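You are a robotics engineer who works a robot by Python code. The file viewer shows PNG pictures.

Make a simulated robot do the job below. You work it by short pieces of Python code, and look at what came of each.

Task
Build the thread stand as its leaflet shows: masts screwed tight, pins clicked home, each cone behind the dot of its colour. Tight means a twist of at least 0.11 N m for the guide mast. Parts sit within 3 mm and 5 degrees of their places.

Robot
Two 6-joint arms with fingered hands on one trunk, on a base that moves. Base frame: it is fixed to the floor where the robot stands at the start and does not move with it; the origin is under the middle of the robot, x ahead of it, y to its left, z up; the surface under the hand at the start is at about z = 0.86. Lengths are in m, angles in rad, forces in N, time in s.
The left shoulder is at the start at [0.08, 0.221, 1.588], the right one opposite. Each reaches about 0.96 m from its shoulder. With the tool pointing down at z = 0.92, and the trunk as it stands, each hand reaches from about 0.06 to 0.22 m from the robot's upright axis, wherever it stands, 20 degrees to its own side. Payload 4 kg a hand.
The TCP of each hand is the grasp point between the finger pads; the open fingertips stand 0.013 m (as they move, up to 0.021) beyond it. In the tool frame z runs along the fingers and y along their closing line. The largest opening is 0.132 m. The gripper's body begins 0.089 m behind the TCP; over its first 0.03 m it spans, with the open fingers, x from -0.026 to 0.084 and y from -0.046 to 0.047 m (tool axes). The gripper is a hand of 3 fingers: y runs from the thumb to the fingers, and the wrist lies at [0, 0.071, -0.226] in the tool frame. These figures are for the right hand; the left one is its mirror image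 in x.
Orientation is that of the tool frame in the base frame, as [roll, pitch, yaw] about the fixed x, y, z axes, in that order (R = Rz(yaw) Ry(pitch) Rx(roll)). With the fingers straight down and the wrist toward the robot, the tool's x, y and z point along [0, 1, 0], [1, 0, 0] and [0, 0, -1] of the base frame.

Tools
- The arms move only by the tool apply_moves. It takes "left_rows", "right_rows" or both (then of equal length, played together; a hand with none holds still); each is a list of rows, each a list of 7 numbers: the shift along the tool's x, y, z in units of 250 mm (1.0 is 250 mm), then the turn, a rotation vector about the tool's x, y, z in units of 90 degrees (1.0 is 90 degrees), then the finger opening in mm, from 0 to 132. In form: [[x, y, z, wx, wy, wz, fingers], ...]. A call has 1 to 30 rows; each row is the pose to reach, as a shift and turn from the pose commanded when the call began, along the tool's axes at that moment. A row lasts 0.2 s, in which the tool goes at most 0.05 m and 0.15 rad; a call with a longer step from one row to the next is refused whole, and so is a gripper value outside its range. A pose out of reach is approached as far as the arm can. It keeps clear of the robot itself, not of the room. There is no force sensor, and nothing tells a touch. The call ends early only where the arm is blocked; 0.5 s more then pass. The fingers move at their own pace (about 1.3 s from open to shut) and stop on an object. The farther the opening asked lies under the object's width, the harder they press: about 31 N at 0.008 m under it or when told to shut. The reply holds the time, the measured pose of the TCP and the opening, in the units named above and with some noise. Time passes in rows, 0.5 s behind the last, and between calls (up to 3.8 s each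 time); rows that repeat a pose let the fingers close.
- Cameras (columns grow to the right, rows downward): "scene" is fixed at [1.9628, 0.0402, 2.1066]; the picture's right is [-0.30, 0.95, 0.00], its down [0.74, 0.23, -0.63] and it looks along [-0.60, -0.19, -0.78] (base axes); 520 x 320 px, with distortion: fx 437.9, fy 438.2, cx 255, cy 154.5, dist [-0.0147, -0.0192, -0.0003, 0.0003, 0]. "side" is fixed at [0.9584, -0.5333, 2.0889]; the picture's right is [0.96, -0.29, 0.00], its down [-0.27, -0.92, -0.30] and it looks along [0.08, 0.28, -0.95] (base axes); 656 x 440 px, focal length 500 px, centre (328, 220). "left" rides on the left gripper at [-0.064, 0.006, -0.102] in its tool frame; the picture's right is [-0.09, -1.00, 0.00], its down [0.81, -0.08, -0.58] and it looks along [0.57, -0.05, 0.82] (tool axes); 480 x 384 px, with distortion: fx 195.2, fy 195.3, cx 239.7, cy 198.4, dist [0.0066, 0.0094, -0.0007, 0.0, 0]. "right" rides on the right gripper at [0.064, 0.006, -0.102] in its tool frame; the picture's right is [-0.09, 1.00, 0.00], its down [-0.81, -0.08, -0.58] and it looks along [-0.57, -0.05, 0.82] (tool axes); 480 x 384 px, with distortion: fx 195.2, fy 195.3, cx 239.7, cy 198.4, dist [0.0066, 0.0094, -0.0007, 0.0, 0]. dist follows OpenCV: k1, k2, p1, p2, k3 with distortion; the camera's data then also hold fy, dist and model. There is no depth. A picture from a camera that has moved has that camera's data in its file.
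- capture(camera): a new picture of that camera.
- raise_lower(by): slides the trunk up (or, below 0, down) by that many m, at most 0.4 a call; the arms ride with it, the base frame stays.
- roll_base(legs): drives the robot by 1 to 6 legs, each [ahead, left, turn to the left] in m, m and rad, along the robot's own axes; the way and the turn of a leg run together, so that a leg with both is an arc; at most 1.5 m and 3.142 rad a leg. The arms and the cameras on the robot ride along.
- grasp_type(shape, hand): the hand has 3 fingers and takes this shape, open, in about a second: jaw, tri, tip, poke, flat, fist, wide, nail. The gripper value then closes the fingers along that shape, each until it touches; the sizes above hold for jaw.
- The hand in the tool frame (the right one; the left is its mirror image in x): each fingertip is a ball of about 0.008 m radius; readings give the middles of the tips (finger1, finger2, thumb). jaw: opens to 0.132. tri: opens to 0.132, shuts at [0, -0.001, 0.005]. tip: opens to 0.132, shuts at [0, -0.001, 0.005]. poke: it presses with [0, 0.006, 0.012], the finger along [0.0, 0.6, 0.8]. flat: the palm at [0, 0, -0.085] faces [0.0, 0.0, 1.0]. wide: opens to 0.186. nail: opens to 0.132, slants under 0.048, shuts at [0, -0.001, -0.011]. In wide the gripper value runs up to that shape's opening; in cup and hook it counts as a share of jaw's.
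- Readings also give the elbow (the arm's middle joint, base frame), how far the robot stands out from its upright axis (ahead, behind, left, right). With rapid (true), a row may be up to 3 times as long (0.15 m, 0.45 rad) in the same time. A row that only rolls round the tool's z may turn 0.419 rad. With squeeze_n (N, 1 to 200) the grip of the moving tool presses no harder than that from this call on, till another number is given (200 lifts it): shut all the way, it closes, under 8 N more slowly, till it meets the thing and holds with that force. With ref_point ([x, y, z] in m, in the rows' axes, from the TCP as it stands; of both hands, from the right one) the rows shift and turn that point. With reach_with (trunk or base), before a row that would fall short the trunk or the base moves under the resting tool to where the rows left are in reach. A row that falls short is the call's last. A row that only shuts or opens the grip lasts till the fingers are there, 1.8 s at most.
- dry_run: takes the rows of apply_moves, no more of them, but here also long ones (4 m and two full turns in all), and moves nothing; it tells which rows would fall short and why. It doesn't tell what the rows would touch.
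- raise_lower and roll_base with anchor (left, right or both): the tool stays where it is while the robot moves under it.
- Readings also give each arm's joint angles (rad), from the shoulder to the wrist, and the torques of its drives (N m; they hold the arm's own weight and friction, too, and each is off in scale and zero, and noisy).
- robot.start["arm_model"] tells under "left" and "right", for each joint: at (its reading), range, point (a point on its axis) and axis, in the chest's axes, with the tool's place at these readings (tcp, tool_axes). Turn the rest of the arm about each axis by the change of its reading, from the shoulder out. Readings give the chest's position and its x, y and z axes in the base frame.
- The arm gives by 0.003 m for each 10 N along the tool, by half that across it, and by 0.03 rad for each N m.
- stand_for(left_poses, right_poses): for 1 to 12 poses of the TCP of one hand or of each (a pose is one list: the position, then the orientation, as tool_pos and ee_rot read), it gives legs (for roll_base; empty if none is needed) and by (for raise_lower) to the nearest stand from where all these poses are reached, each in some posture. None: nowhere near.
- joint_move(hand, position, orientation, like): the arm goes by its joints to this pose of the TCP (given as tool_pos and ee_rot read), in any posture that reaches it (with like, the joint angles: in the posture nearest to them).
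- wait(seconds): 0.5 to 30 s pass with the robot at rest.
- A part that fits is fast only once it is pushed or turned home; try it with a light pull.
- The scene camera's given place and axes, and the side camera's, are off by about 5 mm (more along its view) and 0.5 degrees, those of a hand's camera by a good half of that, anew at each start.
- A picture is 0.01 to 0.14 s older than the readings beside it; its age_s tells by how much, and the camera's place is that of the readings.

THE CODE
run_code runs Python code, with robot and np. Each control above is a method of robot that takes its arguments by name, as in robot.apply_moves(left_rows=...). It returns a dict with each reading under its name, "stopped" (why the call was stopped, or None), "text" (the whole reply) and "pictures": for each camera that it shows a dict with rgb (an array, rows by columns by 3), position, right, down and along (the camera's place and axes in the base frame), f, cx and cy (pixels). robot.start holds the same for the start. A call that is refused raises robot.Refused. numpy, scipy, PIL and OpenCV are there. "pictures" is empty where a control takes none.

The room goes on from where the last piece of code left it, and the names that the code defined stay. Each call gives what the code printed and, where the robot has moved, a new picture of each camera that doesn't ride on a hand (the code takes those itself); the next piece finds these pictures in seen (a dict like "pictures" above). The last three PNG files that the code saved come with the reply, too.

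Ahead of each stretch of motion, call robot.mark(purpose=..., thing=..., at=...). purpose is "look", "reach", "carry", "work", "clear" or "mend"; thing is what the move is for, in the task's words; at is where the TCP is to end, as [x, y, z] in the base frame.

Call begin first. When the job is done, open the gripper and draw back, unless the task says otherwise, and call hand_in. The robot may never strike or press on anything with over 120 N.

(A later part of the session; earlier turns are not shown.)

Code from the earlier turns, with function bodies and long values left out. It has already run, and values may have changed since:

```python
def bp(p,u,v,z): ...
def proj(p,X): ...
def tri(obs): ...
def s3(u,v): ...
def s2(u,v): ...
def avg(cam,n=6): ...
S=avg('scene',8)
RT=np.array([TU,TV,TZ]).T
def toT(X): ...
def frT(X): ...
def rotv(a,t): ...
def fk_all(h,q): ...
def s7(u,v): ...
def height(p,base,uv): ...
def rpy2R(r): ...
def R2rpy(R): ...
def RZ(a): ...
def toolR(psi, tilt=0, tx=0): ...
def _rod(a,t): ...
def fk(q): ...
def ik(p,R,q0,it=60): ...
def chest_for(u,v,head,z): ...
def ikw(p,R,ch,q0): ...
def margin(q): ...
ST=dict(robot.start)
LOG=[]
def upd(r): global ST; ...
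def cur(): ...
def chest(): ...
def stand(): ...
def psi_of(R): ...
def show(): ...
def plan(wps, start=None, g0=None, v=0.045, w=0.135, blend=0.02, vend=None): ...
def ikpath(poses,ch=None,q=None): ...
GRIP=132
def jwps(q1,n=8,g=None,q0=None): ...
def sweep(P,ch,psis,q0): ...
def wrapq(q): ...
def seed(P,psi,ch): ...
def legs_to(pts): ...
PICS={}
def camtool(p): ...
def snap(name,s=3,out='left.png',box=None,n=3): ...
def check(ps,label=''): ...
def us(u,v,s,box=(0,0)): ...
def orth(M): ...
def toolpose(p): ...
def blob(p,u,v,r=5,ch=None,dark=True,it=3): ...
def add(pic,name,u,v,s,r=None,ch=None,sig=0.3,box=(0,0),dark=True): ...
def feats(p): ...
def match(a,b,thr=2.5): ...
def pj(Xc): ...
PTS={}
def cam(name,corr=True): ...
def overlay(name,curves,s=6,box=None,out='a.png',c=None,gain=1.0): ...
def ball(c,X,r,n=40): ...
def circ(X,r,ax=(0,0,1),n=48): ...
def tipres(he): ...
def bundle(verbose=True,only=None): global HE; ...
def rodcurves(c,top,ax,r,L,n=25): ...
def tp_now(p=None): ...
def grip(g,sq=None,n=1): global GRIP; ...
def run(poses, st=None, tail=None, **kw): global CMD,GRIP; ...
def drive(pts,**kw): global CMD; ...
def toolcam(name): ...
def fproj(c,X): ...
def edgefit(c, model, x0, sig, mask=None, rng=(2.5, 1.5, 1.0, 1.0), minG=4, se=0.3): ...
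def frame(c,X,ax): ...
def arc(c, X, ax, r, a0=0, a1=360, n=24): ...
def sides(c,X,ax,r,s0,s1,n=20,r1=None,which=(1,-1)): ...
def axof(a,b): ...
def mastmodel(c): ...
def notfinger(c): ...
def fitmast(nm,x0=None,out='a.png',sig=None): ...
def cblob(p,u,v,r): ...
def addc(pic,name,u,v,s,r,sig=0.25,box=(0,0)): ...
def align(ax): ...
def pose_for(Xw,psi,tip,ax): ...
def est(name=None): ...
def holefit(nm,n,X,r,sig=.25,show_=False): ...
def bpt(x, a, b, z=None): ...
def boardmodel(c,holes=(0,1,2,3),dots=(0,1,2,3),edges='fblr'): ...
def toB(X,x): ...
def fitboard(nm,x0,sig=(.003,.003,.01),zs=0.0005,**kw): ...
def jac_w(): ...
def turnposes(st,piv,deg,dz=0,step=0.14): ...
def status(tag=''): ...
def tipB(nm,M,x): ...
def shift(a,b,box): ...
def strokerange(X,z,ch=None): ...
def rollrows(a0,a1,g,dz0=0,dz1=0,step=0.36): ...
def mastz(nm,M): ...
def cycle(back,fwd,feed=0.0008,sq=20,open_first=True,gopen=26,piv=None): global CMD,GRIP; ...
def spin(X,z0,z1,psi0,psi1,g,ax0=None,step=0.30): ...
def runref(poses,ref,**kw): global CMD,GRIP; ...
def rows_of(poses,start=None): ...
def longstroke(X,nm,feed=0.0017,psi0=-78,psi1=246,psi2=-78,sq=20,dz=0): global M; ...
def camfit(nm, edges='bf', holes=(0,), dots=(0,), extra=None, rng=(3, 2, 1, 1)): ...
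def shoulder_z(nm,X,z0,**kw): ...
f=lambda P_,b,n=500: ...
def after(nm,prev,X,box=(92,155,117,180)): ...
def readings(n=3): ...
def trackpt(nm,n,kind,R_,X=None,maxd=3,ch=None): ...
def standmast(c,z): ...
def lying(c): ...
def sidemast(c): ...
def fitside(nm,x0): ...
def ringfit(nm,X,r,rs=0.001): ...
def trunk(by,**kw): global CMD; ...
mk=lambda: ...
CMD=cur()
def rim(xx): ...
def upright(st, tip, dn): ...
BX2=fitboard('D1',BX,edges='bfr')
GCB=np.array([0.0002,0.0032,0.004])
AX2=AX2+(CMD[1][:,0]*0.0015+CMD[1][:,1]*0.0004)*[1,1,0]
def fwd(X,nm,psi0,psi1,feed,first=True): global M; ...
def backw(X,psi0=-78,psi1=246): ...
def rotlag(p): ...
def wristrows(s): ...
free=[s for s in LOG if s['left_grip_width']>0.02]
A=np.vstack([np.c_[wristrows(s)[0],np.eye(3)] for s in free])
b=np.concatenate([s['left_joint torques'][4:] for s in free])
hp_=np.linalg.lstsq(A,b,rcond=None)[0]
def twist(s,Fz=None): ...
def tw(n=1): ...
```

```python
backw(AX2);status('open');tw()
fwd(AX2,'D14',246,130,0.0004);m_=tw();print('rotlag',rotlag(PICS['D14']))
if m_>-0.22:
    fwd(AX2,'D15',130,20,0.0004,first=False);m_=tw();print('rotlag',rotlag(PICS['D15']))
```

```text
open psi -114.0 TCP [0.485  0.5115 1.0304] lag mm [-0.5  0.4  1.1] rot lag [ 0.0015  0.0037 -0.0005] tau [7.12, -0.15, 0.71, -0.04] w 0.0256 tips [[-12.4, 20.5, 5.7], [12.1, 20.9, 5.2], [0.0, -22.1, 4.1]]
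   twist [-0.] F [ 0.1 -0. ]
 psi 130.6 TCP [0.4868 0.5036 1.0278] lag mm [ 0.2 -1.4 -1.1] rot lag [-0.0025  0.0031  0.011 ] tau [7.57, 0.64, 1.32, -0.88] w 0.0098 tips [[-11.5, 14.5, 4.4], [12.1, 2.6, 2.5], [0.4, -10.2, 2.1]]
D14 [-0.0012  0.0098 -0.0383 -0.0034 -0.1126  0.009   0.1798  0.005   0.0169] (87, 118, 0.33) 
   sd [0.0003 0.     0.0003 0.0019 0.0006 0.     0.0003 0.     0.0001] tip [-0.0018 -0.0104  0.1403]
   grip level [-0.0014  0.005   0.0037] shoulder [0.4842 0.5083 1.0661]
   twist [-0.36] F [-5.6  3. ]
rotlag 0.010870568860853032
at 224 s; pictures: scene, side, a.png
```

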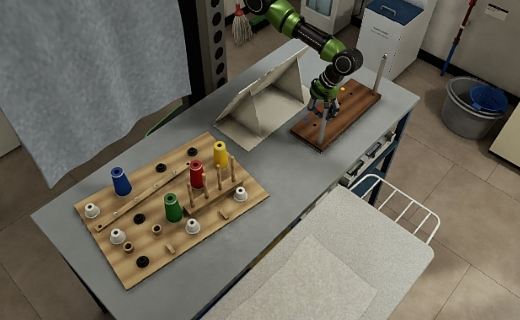

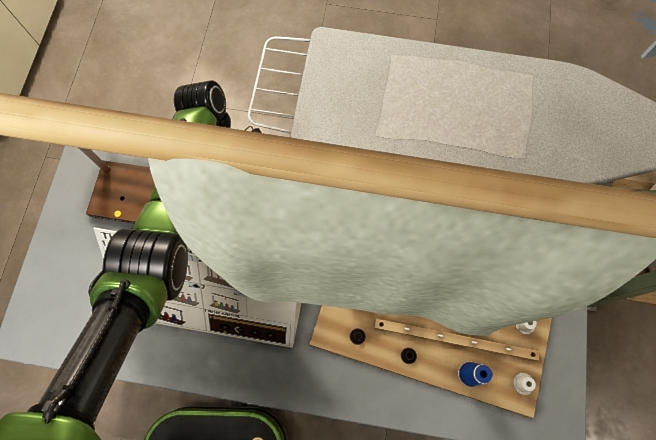

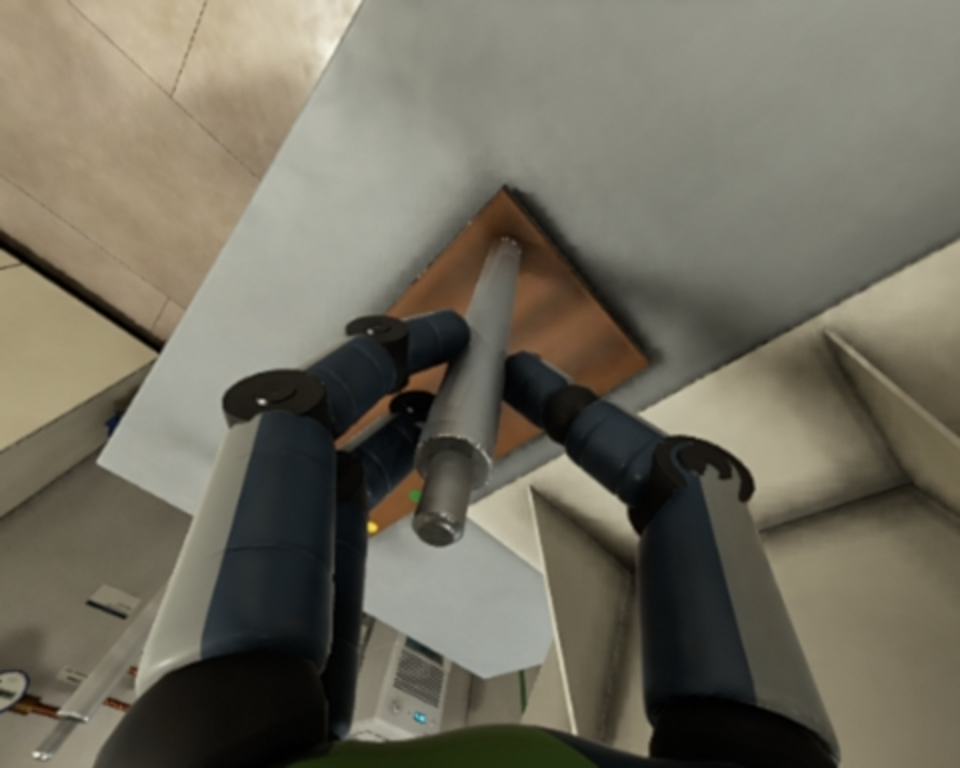

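```python
from scipy.spatial import cKDTree
for n,a,z in [('g1',(783,412),0.862),('g2',(912,312),0.862)]: print(n,toT(bp(S,*(np.array(s3(*a))-[-3.5,0.8]),z)))
for nm,pts in [('B1',[(396,38),(268,41)]),('B15',[(183*1.25,189*1.25),(120*1.25,260*1.25),(36*1.25,461*1.25)]),('D11',[(936*1.25,302*1.25),(782*1.25,376*1.25),(645*1.25,414*1.25)])]:
    print(nm,[toT(bp(cam(nm),*us(*a,2.5),0.862)) for a in pts])
def quad(a,b,c_,d,step=0.006):
    a,b,c_,d=map(np.array,(a,b,c_,d));n=int(max(np.linalg.norm(b-a),np.linalg.norm(c_-d))/step)+2;m=int(max(np.linalg.norm(d-a),np.linalg.norm(c_-b))/step)+2
    s,t=np.meshgrid(np.linspace(0,1,n),np.linspace(0,1,m));s=s.ravel()[:,None];t=t.ravel()[:,None];return (a*(1-s)+b*s)*(1-t)+(d*(1-s)+c_*s)*t
def cyl(u,v,z0,z1,r0,r1=None):
    r1=r0 if r1 is None else r1;out=[]
    for z in np.linspace(z0,z1,int((z1-z0)/0.005)+2):
        r=r0+(r1-r0)*(z-z0)/(z1-z0);t=np.linspace(0,2*np.pi,max(10,int(r*1300)),endpoint=False);out.append(np.c_[u+r*np.cos(t),v+r*np.sin(t),z+0*t])
    for r in np.arange(0,r1,0.005): out.append(np.c_[u+r*np.cos(t),v+r*np.sin(t),z1+0*t])
    return np.vstack(out)
WORLD={}
def setw(n,p): WORLD[n]=cKDTree(p)
setw('leaflet',np.vstack([quad((0.272,0.14,0.86),(0.688,0.14,0.86),(0.688,0.298,1.128),(0.272,0.298,1.128))]+[quad((u,0.14,0.86),(u,0.325,0.86),(u,0.28,1.095),(u,0.279,1.095)) for u in (0.345,0.605)]))
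setw('mast1',np.vstack([cyl(0.1255,0.505,0.88,1.064,0.009),cyl(0.1255,0.505,1.064,1.082,0.005)]))
setw('mast2',np.vstack([cyl(0.485,0.5085,0.88,1.064,0.009),cyl(0.485,0.5085,1.064,1.082,0.005)]))
PINS={k:toT(PTS[k+'top'])[:2] for k in ('p1','p2','p3','p4')}
for k,v in PINS.items(): setw(k,cyl(*v,0.89,1.017,0.006))
yel=toT(bp(cam('C7'),*us(279,188,2.5),0.9728));print('yel',yel,toT(bp(cam('A7'),*us(759,2,2.5),0.9728)))
CONES=dict(yel=toT(bp(cam('A7'),*us(759,2,2.5),0.9728))[:2],red=toT(PTS['red'])[:2],grn=toT(PTS['grn'])[:2],blu=np.array([1.1036,0.1552]))
for k,v in CONES.items(): setw(k,cyl(*v,0.873,0.973,0.028,0.02))
HOLD={k:toT(PTS[k])[:2] for k in ('w1','w2','w3','w4')}
for k,v in HOLD.items(): setw(k,cyl(*v,0.873,0.903,0.023,0.014))
setw('rack',quad((0.80,0.389,0.894),(1.012,0.359,0.894),(1.018,0.399,0.894),(0.806,0.429,0.894)))
def seg(a,b,r0,r1=None,step=0.008):
    r1=r0 if r1 is None else r1;n=int(np.linalg.norm(b-a)/step)+2;s=np.linspace(0,1,n)[:,None];return np.c_[a+(b-a)*s,r0+(r1-r0)*s]
def handspheres(w):
    w=w/1000;A=np.array;out=[]
    for x,sg in ((-0.012,1),(0.012,1),(0,-1)):
        ty=0.008+w/2;tip=A([x,sg*ty,0.005]);dip=A([x,sg*min(ty+0.016,0.026+w*0.36),-0.012]);pip=A([x,sg*(0.036+w*0.2),-0.038]);b=A([x,sg*0.03,-0.085])
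        out+=[seg(tip,dip,0.008,0.0095,.004),seg(dip,pip,0.0095,0.012,.005),seg(pip,b,0.012,0.015)]
    for z in (-0.112,-0.125): out.append(seg(A([0,-0.022,z]),A([0,0.022,z]),0.028))
    out.append(seg(A([-0.03,0.006,-0.115]),A([-0.066,0.006,-0.108]),0.02))
    out.append(seg(A([0,0.005,-0.148]),A([0,0.071,-0.226]),0.04,0.045))
    return np.vstack(out)
def clearance(p,R,w,q,ch,skip=(),held=None):
    hs=handspheres(w)
    if held is not None: hs=np.vstack([hs,held])
    hs=np.c_[p+hs[:,:3]@R.T,hs[:,3]];pts=ch[0]+fk(q)[2]@ch[1].T
    arm=np.vstack([seg(pts[1],pts[3],0.055,0.05,.02),np.r_[pts[3],0.07][None],seg(pts[3],pts[5],0.05,0.045,.015),np.r_[pts[5],0.064][None]])
    al=np.vstack([hs,arm]);T=toT(al[:,:3]);best=(9,None)
    for n,tr in WORLD.items():
        if n in skip: continue
        d=tr.query(T,distance_upper_bound=0.2)[0]-al[:,3];i=d.argmin()
        if d[i]<best[0]: best=(round(float(d[i]),4),n+(':arm' if i>=len(hs) else ''))
    return best
def clear_path(ps,ch=None,q=None,skip=(),held=None):
    ch=ch or chest();Qs,E=ikpath(ps,ch,q);cl=[clearance(p,R,g,q_,ch,skip,held) for (p,R,g),q_ in zip(ps,Qs)];i=int(np.argmin([c_[0] for c_ in cl]))
    return dict(n=len(ps),err=round(float(E.max()),4),margin=round(float(min(margin(q_) for q_ in Qs)),2),q4=round(float(Qs[:,3].min()),2),clear=cl[i],at=i),Qs[-1]
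def sideR(dirn,down=15): return toolR(dirn+90,-(90-down))
def qside(P,dirn,down,ch):
    R=sideR(dirn,down);W=frT(P)+R@np.array([0,0.071,-0.226]);loc=ch[1].T@(W-ch[0]);a=np.arctan2(loc[1]-0.221,loc[0]-0.074);best=None
    for q5,q7 in ((-1.2,2.5),(0,1.5),(1.2,0.5),(-2,2.9),(2,-0.5)):
        q,e=ikw(frT(P),R,ch,np.array([a,0.3,0,1.0,q5,-1.0,q7]))
        if e<1e-4 and (best is None or (q[5]<0,margin(q))>(best[5]<0,margin(best))): best=q
    return best
HOLES=[toT(bpt(BX2,-0.12+0.08*i,0))[:2] for i in range(4)];print(HOLES)
for k in ('p1','p4'):
  for dirn in (85,100,115):
    for u in (0.6,0.75):
        ch=chest_for(u,-0.33,10,1.587);P=[*PINS[k],0.998];q=qside(P,dirn,15,ch)
        print(k,dirn,u,None if q is None else (q.round(2),round(margin(q),2),clearance(frT(P),sideR(dirn),30,q,ch,skip=(k,))))
for i in (3,2,1,0):
  for dirn in (20,35,50,70,90):
    for u in (0.05,0.2):
        ch=chest_for(u,-0.33,10,1.587);P=[*HOLES[i],0.985];q=qside(P,dirn,15,ch)
        print(i+1,dirn,u,None if q is None else (q.round(2),round(margin(q),2),clearance(frT(P),sideR(dirn),30,q,ch)))
```

```text
g1 [0.5997 0.32   0.862 ]
g2 [0.3476 0.3225 0.862 ]
B1 [array([0.2657, 0.337 , 0.862 ]), array([0.3496, 0.3252, 0.862 ])]
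B15 [array([0.2652, 0.3379, 0.862 ]), array([0.351 , 0.3244, 0.862 ]), array([0.6735, 0.3369, 0.862 ])]
D11 [array([0.6856, 0.3356, 0.862 ]), array([0.6021, 0.3232, 0.862 ]), array([0.5076, 0.3369, 0.862 ])]
yel [0.798  0.3114 0.9728] [0.7985 0.3154 0.9728]
[array([0.1861, 0.4337]), array([0.2661, 0.435 ]), array([0.3461, 0.4363]), array([0.4261, 0.4376])]
p1 85 0.6 (array([ 1.08, -0.1 ,  0.  ,  1.32,  1.81, -0.49, -0.21]), np.float64(0.79), (0.0048, 'p2'))
p1 85 0.75 (array([ 1.58, -0.13,  0.  ,  1.35,  1.57, -0.95, -0.12]), np.float64(0.29), (0.0048, 'p2'))
p1 100 0.6 (array([ 0.89, -0.08,  0.  ,  1.29,  2.94, -0.16, -1.21]), np.float64(-0.08), (-0.0021, 'p2'))
p1 100 0.75 (array([ 1.38, -0.18,  0.  ,  1.4 ,  1.79, -0.53, -0.2 ]), np.float64(0.49), (-0.0021, 'p2'))
p1 115 0.6 (array([ 0.74,  0.01,  0.  ,  1.19, -1.93, -0.4 ,  3.78]), np.float64(-0.78), (-0.0102, 'p2'))
p1 115 0.75 (array([ 1.17, -0.17,  0.  ,  1.38,  2.83, -0.16, -1.11]), np.float64(0.03), (-0.0102, 'p2'))
p4 85 0.6 (array([ 0.63,  0.09,  0.  ,  1.11,  2.92, -0.18, -1.2 ]), np.float64(-0.06), (0.0054, 'p3'))
p4 85 0.75 (array([ 1.02, -0.14,  0.  ,  1.36,  1.87, -0.43, -0.25]), np.float64(0.85), (0.0054, 'p3'))
p4 100 0.6 (array([ 0.5 ,  0.19,  0.  ,  0.97, -2.06, -0.39,  3.91]), np.float64(-0.91), (0.0129, 'p3'))
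p4 100 0.75 (array([ 0.82, -0.11,  0.  ,  1.33,  3.38, -0.16, -1.63]), np.float64(-0.52), (0.0129, 'p3'))
p4 115 0.6 (array([ 0.42,  0.37,  0.  ,  0.7 , -1.85, -0.72,  3.84]), np.float64(-0.84), (0.0179, 'p3'))
p4 115 0.75 (array([ 0.67, -0.01,  0.  ,  1.22, -1.86, -0.46,  3.72]), np.float64(-0.72), (0.0179, 'p3'))
4 20 0.05 None
4 20 0.2 None
4 35 0.05 None
4 35 0.2 (array([ 1.47,  0.54,  0.  ,  0.36,  1.3 , -1.58, -0.52]), np.float64(0.32), (0.013, 'leaflet:arm'))
4 50 0.05 (array([ 1.07,  0.34,  0.  ,  0.71,  1.63, -1.05, -0.32]), np.float64(0.68), (-0.0002, 'leaflet'))
4 50 0.2 (array([ 1.42,  0.24,  0.  ,  0.86,  1.45, -1.36, -0.28]), np.float64(0.45), (-0.0068, 'leaflet:arm'))
4 70 0.05 (array([ 0.9 ,  0.21,  0.  ,  0.9 ,  1.91, -0.59, -0.36]), np.float64(0.87), (-0.0559, 'leaflet:arm'))
4 70 0.2 (array([ 1.28,  0.06,  0.  ,  1.1 ,  1.63, -0.92, -0.2 ]), np.float64(0.59), (-0.0559, 'leaflet:arm'))
4 90 0.05 (array([ 0.71,  0.24,  0.  ,  0.86,  3.05, -0.27, -1.32]), np.float64(-0.19), (-0.0403, 'leaflet'))
4 90 0.2 (array([ 1.06, -0.  ,  0.  ,  1.17,  2.02, -0.41, -0.4 ]), np.float64(0.81), (-0.0403, 'leaflet'))
3 20 0.05 None
3 20 0.2 None
3 35 0.05 (array([ 1.32,  0.53,  0.  ,  0.38,  1.39, -1.47, -0.48]), np.float64(0.35), (0.0628, 'mast1:arm'))
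3 35 0.2 None
3 50 0.05 (array([ 1.25,  0.25,  0.  ,  0.84,  1.52, -1.21, -0.27]), np.float64(0.61), (0.0392, 'leaflet'))
3 50 0.2 (array([ 1.61,  0.27,  0.  ,  0.81,  1.36, -1.53, -0.32]), np.float64(0.25), (0.0392, 'leaflet'))
3 70 0.05 (array([ 1.09,  0.1 ,  0.  ,  1.05,  1.73, -0.75, -0.24]), np.float64(0.78), (-0.0027, 'leaflet'))
3 70 0.2 (array([ 1.5 ,  0.05,  0.  ,  1.11,  1.54, -1.13, -0.19]), np.float64(0.37), (-0.0027, 'leaflet'))
3 90 0.05 (array([ 0.87,  0.08,  0.  ,  1.07,  2.41, -0.28, -0.73]), np.float64(0.45), (-0.0405, 'leaflet'))
3 90 0.2 (array([ 1.29, -0.05,  0.  ,  1.23,  1.79, -0.61, -0.24]), np.float64(0.57), (-0.0405, 'leaflet'))
2 20 0.05 None
2 20 0.2 None
2 35 0.05 (array([ 1.49,  0.52,  0.  ,  0.4 ,  1.29, -1.6 , -0.51]), np.float64(0.36), (0.0802, 'mast1'))
2 35 0.2 None
2 50 0.05 (array([ 1.45,  0.24,  0.  ,  0.87,  1.44, -1.39, -0.27]), np.float64(0.42), (0.078, 'leaflet'))
2 50 0.2 (array([ 1.79,  0.37,  0.  ,  0.66,  1.27, -1.66, -0.41]), np.float64(0.08), (0.078, 'leaflet'))
2 70 0.05 (array([ 1.3 ,  0.05,  0.  ,  1.11,  1.61, -0.94, -0.19]), np.float64(0.56), (0.0424, 'leaflet'))
2 70 0.2 (array([ 1.72,  0.1 ,  0.  ,  1.05,  1.46, -1.32, -0.22]), np.float64(0.15), (0.0424, 'leaflet'))
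2 90 0.05 (array([ 1.08, -0.02,  0.  ,  1.18,  1.99, -0.43, -0.37]), np.float64(0.79), (-0.0015, 'leaflet'))
2 90 0.2 (array([ 1.55, -0.05,  0.  ,  1.23,  1.65, -0.84, -0.19]), np.float64(0.32), (-0.0015, 'leaflet'))
1 20 0.05 None
1 20 0.2 None
1 35 0.05 None
1 35 0.2 None
1 50 0.05 (array([ 1.64,  0.27,  0.  ,  0.81,  1.35, -1.55, -0.32]), np.float64(0.23), (0.042, 'mast1'))
1 50 0.2 None
1 70 0.05 (array([ 1.53,  0.05,  0.  ,  1.11,  1.52, -1.15, -0.19]), np.float64(0.34), (0.0516, 'mast1'))
1 70 0.2 (array([ 1.91,  0.2 ,  0.  ,  0.92,  1.39, -1.49, -0.28]), np.float64(-0.04), (0.0516, 'mast1'))
1 90 0.05 (array([ 1.32, -0.06,  0.  ,  1.24,  1.77, -0.64, -0.23]), np.float64(0.54), (0.0567, 'mast1'))
1 90 0.2 (array([ 1.78,  0.  ,  0.  ,  1.17,  1.56, -1.06, -0.18]), np.float64(0.09), (0.0567, 'mast1'))
at 224 s; pictures: none, as the robot has not moved
```

```python
setw('leaflet',np.vstack([quad((0.264,0.14,0.86),(0.687,0.14,0.86),(0.687,0.298,1.128),(0.264,0.298,1.128))]+[quad((u,0.14,0.86),(u,0.325,0.86),(u,0.28,1.095),(u,0.279,1.095)) for u in (0.35,0.602)]))
def ride(pose,s_from,s_to):
    # the pose that, held fixed on the robot, is `pose` at stand s_from, as it is at stand s_to
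    Rr=RZ(np.radians(s_to[2]-s_from[2]));a=frT([s_from[0],s_from[1],0]);b=frT([s_to[0],s_to[1],0]);return b+Rr@(pose[0]-a),Rr@pose[1]
def clear_drive(pose,q,w,s0,s1,zc=None,held=None,skip=()):
    zc=zc or ST['chest position'][2];best=(9,None)
    for s in np.linspace(0,1,25):
        st_=np.array(s0)+(np.array(s1)-np.array(s0))*s;p_,R_=ride(pose,s0,st_);c_=clearance(p_,R_,w,q,chest_for(*st_,zc),skip,held)
        if c_[0]<best[0]: best=(c_[0],c_[1],round(s,2))
    return best
CMD=(CMD[0]+RT@[0.001,0.0005,-0.0005],CMD[1])
NS=(0.84,-0.335,10);s0=stand()
hov=ride((frT([*PINS['p4'],1.19]),sideR(92)),NS,s0)
ps=[(*CMD,40)]+plan([(CMD[0]+[0,0,0.10],toolR(150,-8),40),(*hov,30)],start=CMD,g0=40,blend=0.03)
info,q=clear_path(ps,skip=('mast2',));print(info,q);print(clear_path(ps[3:],q=ikpath(ps[:3])[0][-1])[0]);print(clear_drive(hov,q,30,s0,NS))
print([round(margin(q_),2) for q_ in ikpath(ps)[0]])
```

```text
{'n': 15, 'err': 0.0, 'margin': -0.04, 'q4': 0.6, 'clear': (0.0585, 'leaflet'), 'at': 14} [ 1.2047 -0.2936  0.      2.0656  0.8995 -0.6333  0.8401]
{'n': 12, 'err': 0.0, 'margin': -0.04, 'q4': 1.05, 'clear': (0.0247, 'mast2'), 'at': 0}
(0.0578, 'leaflet', np.float64(0.25))
[np.float64(0.13), np.float64(0.07), np.float64(-0.0), np.float64(-0.04), np.float64(-0.02), np.float64(0.04), np.float64(0.13), np.float64(0.23), np.float64(0.35), np.float64(0.38), np.float64(0.42), np.float64(0.47), np.float64(0.49), np.float64(0.49), np.float64(0.5)]
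at 224 s; pictures: none, as the robot has not moved
```

```python
ps=[(*CMD,40)]+plan([(CMD[0]+[0,0,0.10],toolR(163,-16),40),(*hov,30)],start=CMD,g0=40,blend=0.03)
info,q=clear_path(ps,skip=('mast2',));print(info);print([clearance(p_,R_,g_,q_,chest())[0] for (p_,R_,g_),q_ in zip(ps,ikpath(ps)[0])][:7])
if info['margin']>0.03:
    robot.mark(purpose='clear',thing='second guide mast',at=list(map(float,CMD[0]+[0,0,0.1])))
    run(ps,CMD,squeeze_n=200);status()
    robot.mark(purpose='reach',thing='pin',at=list(map(float,frT([*PINS['p4'],0.998]))))
    drive([NS]);show();p=snap('E1',2.5,'a.png')
```

```text
{'n': 15, 'err': 0.0, 'margin': 0.05, 'q4': 0.6, 'clear': (0.0585, 'leaflet'), 'at': 14}
[0.0104, 0.0103, 0.0105, 0.0142, 0.018, 0.0308, 0.038]
 psi -179.8 TCP [0.6293 0.3986 1.1901] lag mm [1.4 2.8 0.1] rot lag [0.001  0.004  0.0015] tau [7.04, 0.12, 0.83, -0.33] w 0.0301 tips [[-11.9, 23.3, 5.4], [12.0, 23.6, 5.0], [0.3, -24.0, 3.6]]
t 232.6 TCP(T) [0.9943 0.3876 1.1901] psi -178.1 z(T) [-0.0347  0.9651 -0.2597] grip 0.0301 stand [ 0.844 -0.337 10.175] chest z 1.5879
  q [1.222, -0.288, 0.0, 2.065, 0.909, -0.648, 0.831] tau [2.39, 4.62, -0.48, 7.55, 0.1, 0.87, -0.23]
at 233 s; pictures: scene, side, a.png
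```

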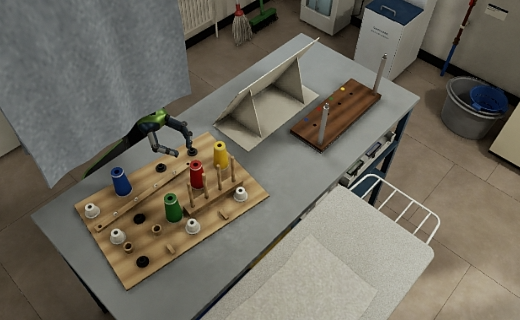

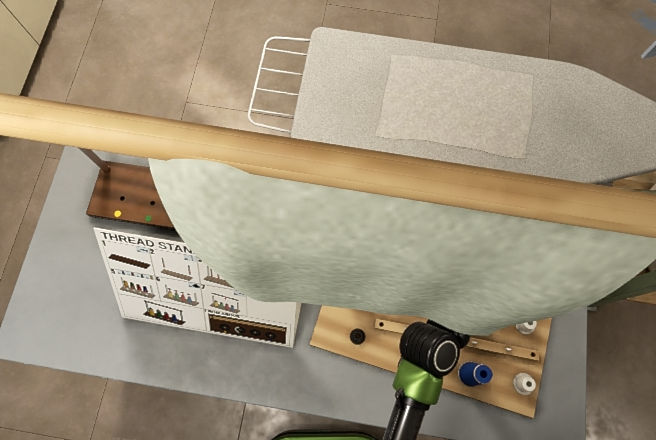

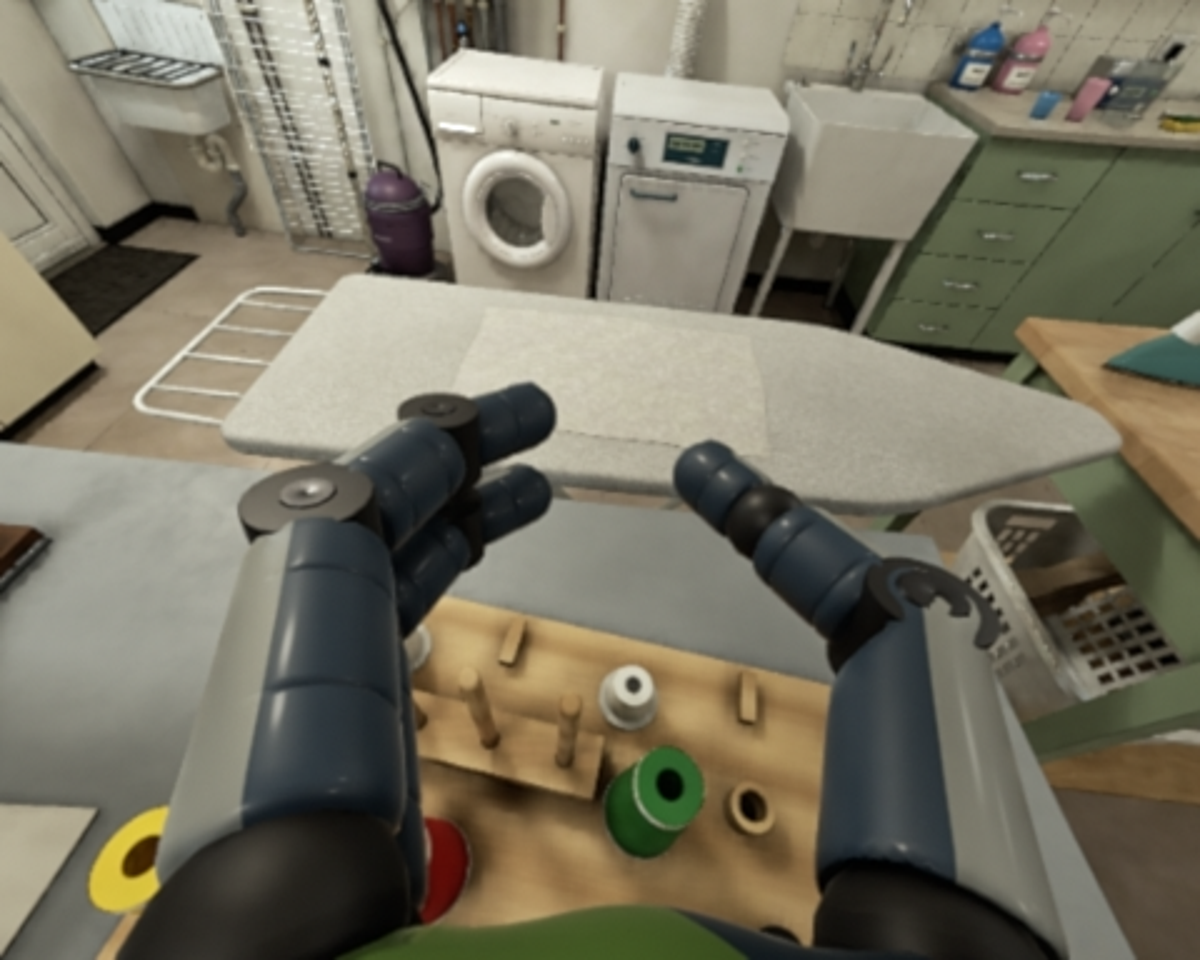

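```python
for n,R_ in [('grn',0.008),('w2',0.0055),('so1',0.0098)]: trackpt('E1',n,'e',R_)
add('E1','p4top',571,702,2.5,sig=.6);add('E1','p3top',470,677,2.5,sig=.6);print()
bundle(only=['p4top','p3top','grn'])
PINS={k:toT(PTS[k+'top'])[:2] for k in ('p1','p2','p3','p4')}
GS=np.array([0,-0.0005,0.004])
st=est('E1');Rg=sideR(92);g=frT([*PINS['p4'],0.995])-Rg@GS
ps=plan([(g+[0,0,0.05],Rg,26),(g,Rg,26)],start=st,v=0.04)
print(clear_path(ps,skip=('p4',))[0],clear_path(ps)[0])
run(ps,st);status();p=snap('E2',2.5,'a.png')
```

```text
grn [-0.5 -1.1]; w2 [-0.4 -1.1]; so1 [-0.2 -1.5]; 
HE [-0.0016  0.0031  0.0008 -0.0043  0.0087 -0.0019] sd [0.0004 0.0003 0.0004 0.0009 0.0012 0.0011] rms 0.64 prior rms 0.45 tips 0.9
grn [1.0498 0.3581 0.9728] sd [0.0003 0.0003 0.0005] res 1.3
p3top [0.936  0.3907 1.0167] sd [0.0005 0.0007 0.0008] res 0.9
p4top [0.9902 0.3833 1.0165] sd [0.0004 0.0005 0.0006] res 0.8
{'n': 6, 'err': 0.0, 'margin': 0.56, 'q4': 1.41, 'clear': (0.0123, 'p3'), 'at': 5} {'n': 6, 'err': 0.0, 'margin': 0.56, 'q4': 1.41, 'clear': (0.0065, 'p4'), 'at': 4}
 psi -178.0 TCP [0.9874 0.3789 0.9943] lag mm [-2.4 -0.6 -1.7] rot lag [ 0.0009  0.0046 -0.0005] tau [6.24, -0.04, -0.11, -0.19] w 0.0267 tips [[-12.0, 21.5, 5.3], [11.9, 20.2, 4.9], [-0.3, -22.7, 4.8]]
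at 234 s; pictures: scene, side, a.png
```

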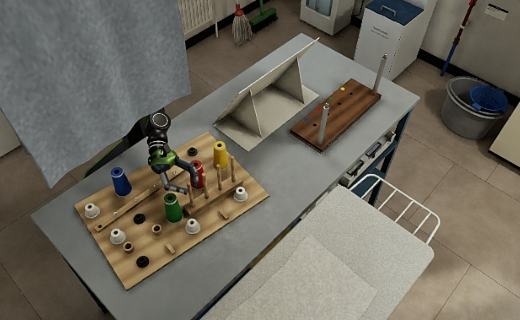

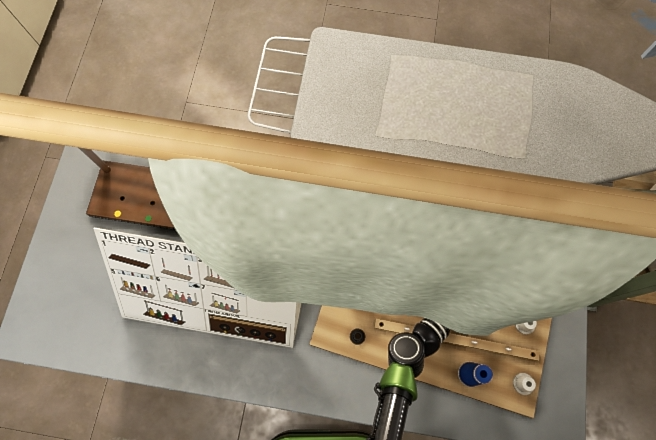

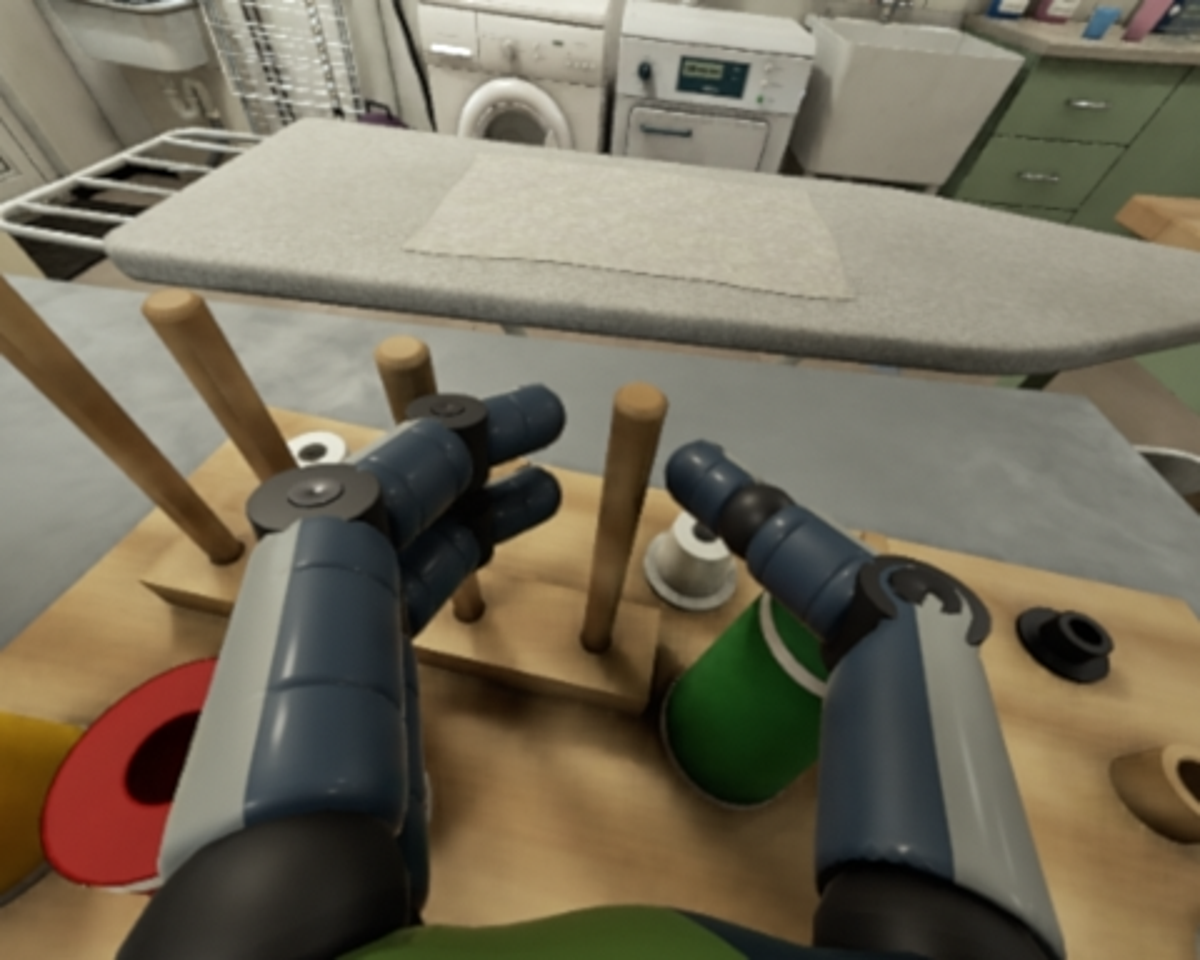

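```python
def standpin(c,Lv=0.115):
    def m(x):
        P_=np.array(x[:3]);ax=-axof(x[3],x[4]);return [arc(c,P_+ax*0.001,ax,x[5]-0.0005,100,260,10)]+sides(c,P_,ax,x[5],0.004,Lv,30)
    return m
add('E2','p4top',640,399,2.5,sig=.5);add('E2','p3top',402,351,2.5,sig=.6);add('E2','p2top',173,304,2.5,sig=.6);add('E2','w1',312,452,2.5,sig=.5)
bundle(only=['p4top','p3top','p2top'])
c=cam('E2');x,sd,info=edgefit(c,standpin(c),[*PTS['p4top'],0,0,0.006],[.002,.002,.0004,.01,.01,.0004],notfinger(c));print(toT(x[:3]),x[3:],sd,info)
T_=(x[:3]-c['t'])@c['R'];a_=-axof(x[3],x[4])@c['R'];print('top in tool',T_,'axis',a_,'at x=0',T_-a_*T_[0]/a_[0])
overlay('E2',[a for a,_ in standpin(c)(x)],8,(215,140,295,275),'a.png');
```

```text
HE [-0.0016  0.0032  0.001  -0.0042  0.0087 -0.0022] sd [0.0003 0.0003 0.0004 0.0009 0.0011 0.0011] rms 0.64 prior rms 0.46 tips 0.9
p2top [0.8822 0.3979 1.0163] sd [0.0005 0.0009 0.0007] res 0.4
p3top [0.9362 0.3906 1.0163] sd [0.0004 0.0006 0.0006] res 1.2
p4top [0.9902 0.3832 1.0162] sd [0.0004 0.0005 0.0005] res 0.8
[0.9907 0.3847 1.0163] [-0.0029 -0.0036  0.006 ] [0.0003 0.0004 0.0004 0.0044 0.0068 0.    ] (66, 70, 0.15)
top in tool [-0.0225 -0.0036 -0.0004] axis [ 0.9649 -0.005   0.2627] at x=0 [ 0.     -0.0037  0.0058]
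at 234 s; pictures: a.png
```

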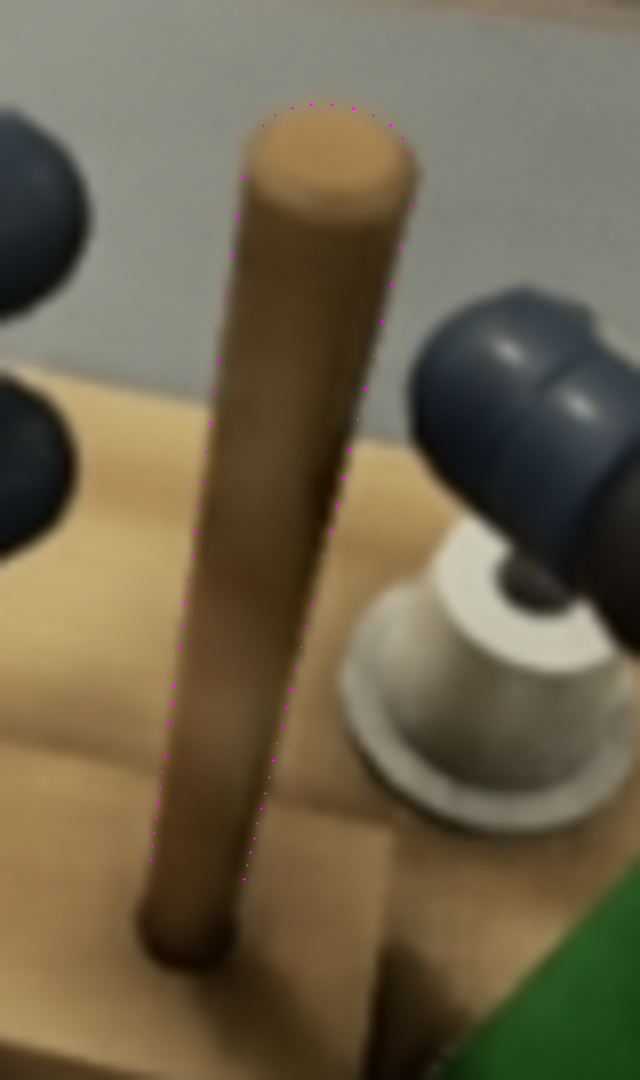

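```python
st=est('E2');d=st[1]@np.array([0,-0.0032,0.001])
run([(st[0]+d,st[1],24)],st,tail=4.5);status();snap('E3',2,None)
def heldpin(c,end=True):
    def m(x):
        T=np.array(x[:3]);ax=np.array([1,x[3],x[4]]);ax=ax/np.linalg.norm(ax);L=x[5]
        o=[arc(c,T+ax*0.001,ax,0.0055,100,260,10)]+sides(c,T,ax,0.006,0.004,(L-0.004) if end else 0.11,45)
        if end: o.append(arc(c,T+ax*(L-0.0008),ax,0.0057,-65,65,10))
        return o
    return m
def fitpin(nm,x0,end=True,Ls=0.0003,out=None):
    c=toolcam(nm);x,sd,info=edgefit(c,heldpin(c,end),x0,[.0015,.003,.002,.05,.03,Ls],notfinger(c),rng=(3,2,1,1));ax=np.array([1,x[3],x[4]]);ax/=np.linalg.norm(ax)
    print(nm,'top',x[:3],'dir',x[3:5],'L',x[5].round(4),'at x=0',(x[:3]-ax*x[0]/ax[0])[1:],'tip',x[:3]+ax*x[5],'sd',sd[[0,2,4,5]],info)
    if out: overlay(nm,[a for a,_ in heldpin(c,end)(x)],7,(205,140,295,290),out,c=c)
    return x,x[:3]+ax*x[5],ax
PX,_,_=fitpin('E3',[-0.0225,-0.0005,-0.0015,0,0.27,0.144],end=False,out='a.png')
```

```text
psi -178.1 TCP [0.9917 0.3802 0.9949] lag mm [1.4 0.1 0.7] rot lag [ 0.0016 -0.0031 -0.0015] tau [6.27, 0.09, -0.24, -0.1] w 0.0131 tips [[-12.2, 11.2, 3.4], [12.6, 11.3, 4.4], [-0.5, -10.1, 1.1]]
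E3 top [-0.0214  0.0012 -0.0016] dir [-0.0136  0.2823] L 0.144 at x=0 [0.0009 0.0044] tip [ 0.1172 -0.0007  0.0375] sd [0.0004 0.001  0.0128 0.0003] (72, 100, 0.16)
at 236 s; pictures: scene, side, a.png
```

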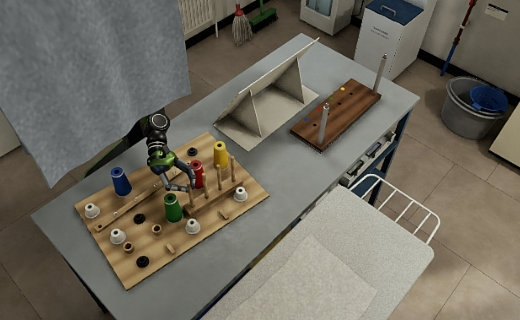

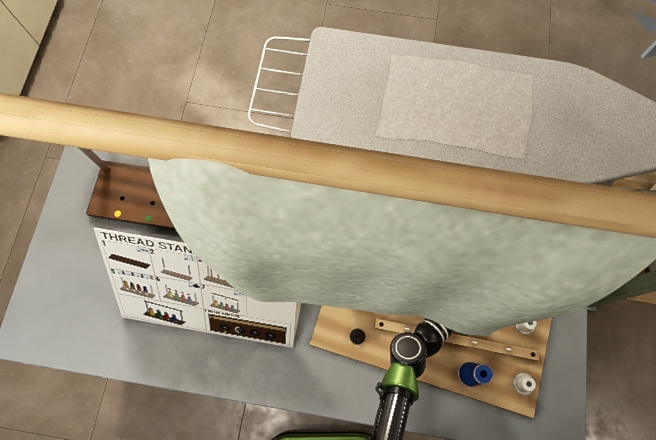

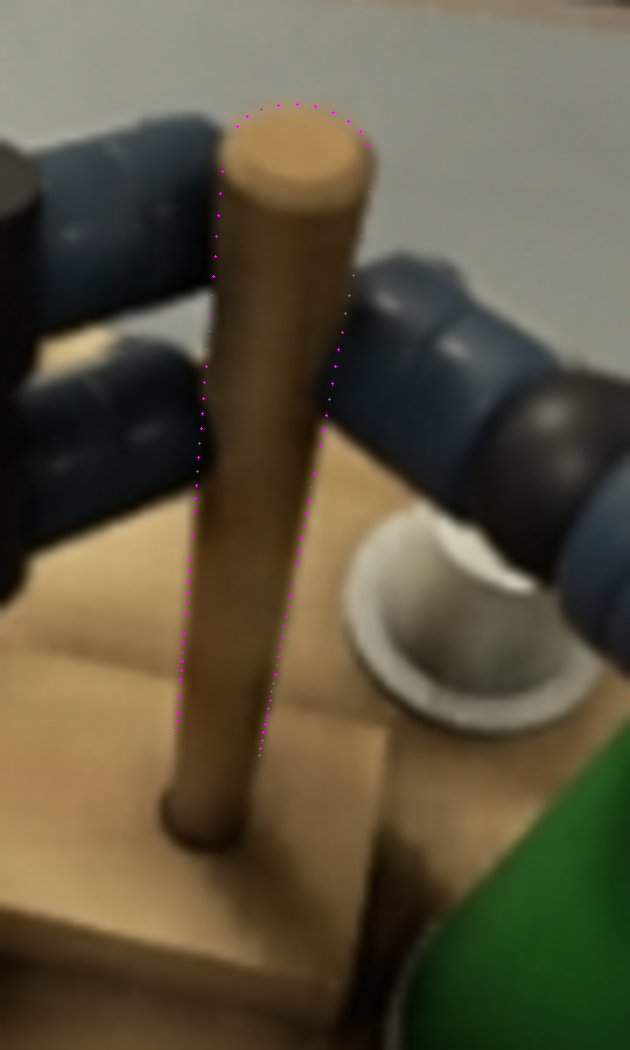

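```python
robot.mark(purpose='carry',thing='pin',at=list(map(float,frT([*HOLES[3],0.987]))))
run([(CMD[0]+[0,0,dz],CMD[1],GRIP) for dz in (0.005,0.012)],CMD);status();snap('E4',2,None)
PX2,_,_=fitpin('E4',PX,end=False);print('top shift',shift(PICS['E3'],PICS['E4'],(236,150,262,175)))
held=lambda x: seg(np.array(x[:3]),np.array(x[:3])+np.array([1,x[3],x[4]])/np.linalg.norm([1,x[3],x[4]])*x[5],0.006)
NS=(0.13,-0.33,10);s0=stand()
for dirn,zc in ((40,1.587),(38,1.587),(42,1.587)):
    ch=chest_for(*NS,zc);P=[*HOLES[3],0.985];q=qside(P,dirn,15,ch);print(dirn,None if q is None else (q.round(2),clearance(frT(P),sideR(dirn),30,q,ch)))
for z in (1.19,1.28):
    hov=ride((frT([HOLES[3][0],0.42,z]),sideR(40)),NS,s0)
    ps=plan([(CMD[0]+[0,0,0.05],CMD[1],GRIP),(CMD[0]+[0,0,z-1.03],sideR(85),GRIP),(*hov,GRIP)],start=CMD,blend=0.03)
    info,q=clear_path(ps,skip=('p4','rack'),held=held(PX2));print(z,info,q,toT(hov[0]),clear_drive(hov,q,5,s0,NS,held=held(PX2),skip=('p4',)))
```

```text
psi -178.0 TCP [0.9934 0.3796 1.0078] lag mm [ 3.1 -0.6  1.6] rot lag [ 0.0016 -0.0013 -0.0007] tau [7.03, 0.02, -0.09, -0.2] w 0.0131 tips [[-12.2, 11.2, 3.4], [12.6, 11.3, 4.4], [-0.5, -10.1, 1.1]]
E4 top [-0.0213  0.001  -0.0017] dir [-0.0071  0.287 ] L 0.144 at x=0 [0.0009 0.0044] tip [0.1171 0.     0.038 ] sd [0.0004 0.001  0.0128 0.0003] (72, 100, 0.16)
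top shift [0.18 0.46]
40 (array([ 1.31,  0.41,  0.  ,  0.6 ,  1.44, -1.4 , -0.37]), (0.0107, 'leaflet:arm'))
38 (array([ 1.31,  0.45,  0.  ,  0.53,  1.42, -1.43, -0.41]), (0.0133, 'leaflet:arm'))
42 (array([ 1.3 ,  0.37,  0.  ,  0.66,  1.45, -1.37, -0.35]), (0.008, 'leaflet:arm'))
1.19 {'n': 11, 'err': 0.0, 'margin': 0.49, 'q4': 1.54, 'clear': (0.0231, 'p3'), 'at': 0} [ 1.2865  0.1431  0.      1.6137  1.3555 -1.5178  0.3719] [1.138  0.4139 1.19  ] (0.0461, 'p1', np.float64(0.46))
1.28 {'n': 13, 'err': 0.0, 'margin': 0.37, 'q4': 1.54, 'clear': (0.0231, 'p3'), 'at': 0} [ 1.2862  0.1911  0.      1.819   1.349  -1.5727  0.6194] [1.138  0.4139 1.28  ] (0.1038, 'mast2', np.float64(0.92))
at 237 s; pictures: scene, side
```

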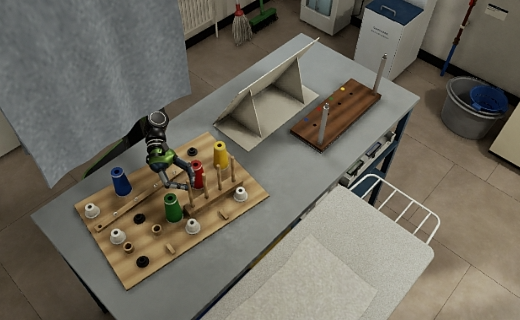

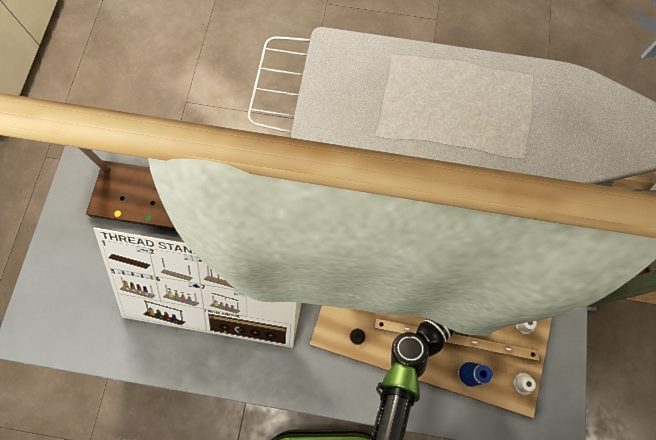

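```python
def score(i,dirn,NS,zc):
    ch=chest_for(*NS,zc);q=qside([*HOLES[i],0.985],dirn,15,ch)
    if q is None or q[3]<0.55 or margin(q)<0.12: return None
    ps=[(frT([*HOLES[i],z]),sideR(dirn),26) for z in np.arange(0.985,1.2,0.03)]
    return clear_path(ps,ch,q)[0]
for zc in (1.587,1.53):
  for dirn in (25,30,35):
    for u in (0.05,0.1,0.15):
        s=score(3,dirn,(u,-0.325,10),zc)
        if s: print(zc,dirn,u,s)
```

```text
1.53 25 0.05 {'n': 8, 'err': 0.0, 'margin': 0.32, 'q4': 0.58, 'clear': (0.0409, 'leaflet:arm'), 'at': 2}
1.53 25 0.1 {'n': 8, 'err': 0.0, 'margin': 0.22, 'q4': 0.66, 'clear': (0.0311, 'leaflet:arm'), 'at': 2}
1.53 25 0.15 {'n': 8, 'err': 0.0, 'margin': 0.13, 'q4': 0.69, 'clear': (0.0202, 'leaflet:arm'), 'at': 0}
1.53 30 0.05 {'n': 8, 'err': 0.0, 'margin': 0.41, 'q4': 0.75, 'clear': (0.033, 'leaflet'), 'at': 4}
1.53 30 0.1 {'n': 8, 'err': 0.0, 'margin': 0.31, 'q4': 0.81, 'clear': (0.0268, 'leaflet:arm'), 'at': 2}
1.53 30 0.15 {'n': 8, 'err': 0.0, 'margin': 0.21, 'q4': 0.84, 'clear': (0.0177, 'leaflet:arm'), 'at': 0}
1.53 35 0.05 {'n': 8, 'err': 0.0, 'margin': 0.5, 'q4': 0.87, 'clear': (0.0235, 'leaflet'), 'at': 3}
1.53 35 0.1 {'n': 8, 'err': 0.0, 'margin': 0.4, 'q4': 0.92, 'clear': (0.0213, 'leaflet:arm'), 'at': 2}
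1.53 35 0.15 {'n': 8, 'err': 0.0, 'margin': 0.3, 'q4': 0.95, 'clear': (0.0135, 'leaflet:arm'), 'at': 2}
at 237 s; pictures: none, as the robot has not moved
```

```python
NS=(0.07,-0.325,10);s0=stand()
hov=ride((frT([HOLES[3][0]-0.005,0.425,1.19]),sideR(30)),NS,s0)
ps=plan([(CMD[0]+[0,0,0.045],CMD[1],GRIP),(CMD[0]+[0,0,0.16]+0.25*(hov[0]-CMD[0])*[1,1,0],sideR(78),GRIP),(*hov,GRIP)],start=CMD,blend=0.03)
info,q=clear_path(ps,skip=('p4','rack'),held=held(PX2));cd=clear_drive(hov,q,5,s0,NS,held=held(PX2),skip=('p4',));print(info,cd)
if info['margin']>0.1 and info['clear'][0]>0.015 and cd[0]>0.03:
    run(ps,CMD);status();WORLD.pop('p4')
    drive([NS]);trunk(-0.057);show();p=snap('E5',2.5,'b.png',n=4)
    PX,tip,dn=fitpin('E5',PX2,Ls=0.006,out='a.png')
```

```text
{'n': 11, 'err': 0.0, 'margin': 0.41, 'q4': 1.45, 'clear': (0.0234, 'p3'), 'at': 0} (0.0473, 'p1', np.float64(0.46))
 psi 120.1 TCP [1.1948 0.4147 1.1946] lag mm [1.8 0.6 4.6] rot lag [ 0.003  -0.0075 -0.0009] tau [6.26, 0.64, 0.35, -0.29] w 0.0124 tips [[-12.2, 11.2, 3.4], [11.7, 11.5, 3.7], [-0.3, -11.1, 1.8]]
t 246.1 TCP(T) [0.428  0.4281 1.1371] psi 120.3 z(T) [ 0.8361  0.4867 -0.253 ] grip 0.0124 stand [ 0.078 -0.323 10.232] chest z 1.5301
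  q [1.216, 0.258, 0.0, 1.475, 1.384, -1.611, 0.323] tau [1.91, 14.74, -0.02, 6.61, 0.58, 0.59, -0.27]
E5 top [-0.0198  0.0004 -0.0012] dir [-0.0292  0.3365] L 0.1474 at x=0 [-0.0002  0.0055] tip [ 0.1198 -0.0037  0.0458] sd [0.0004 0.0011 0.0108 0.0028] (84, 110, 0.25)
at 246 s; pictures: scene, side, b.png, a.png
```

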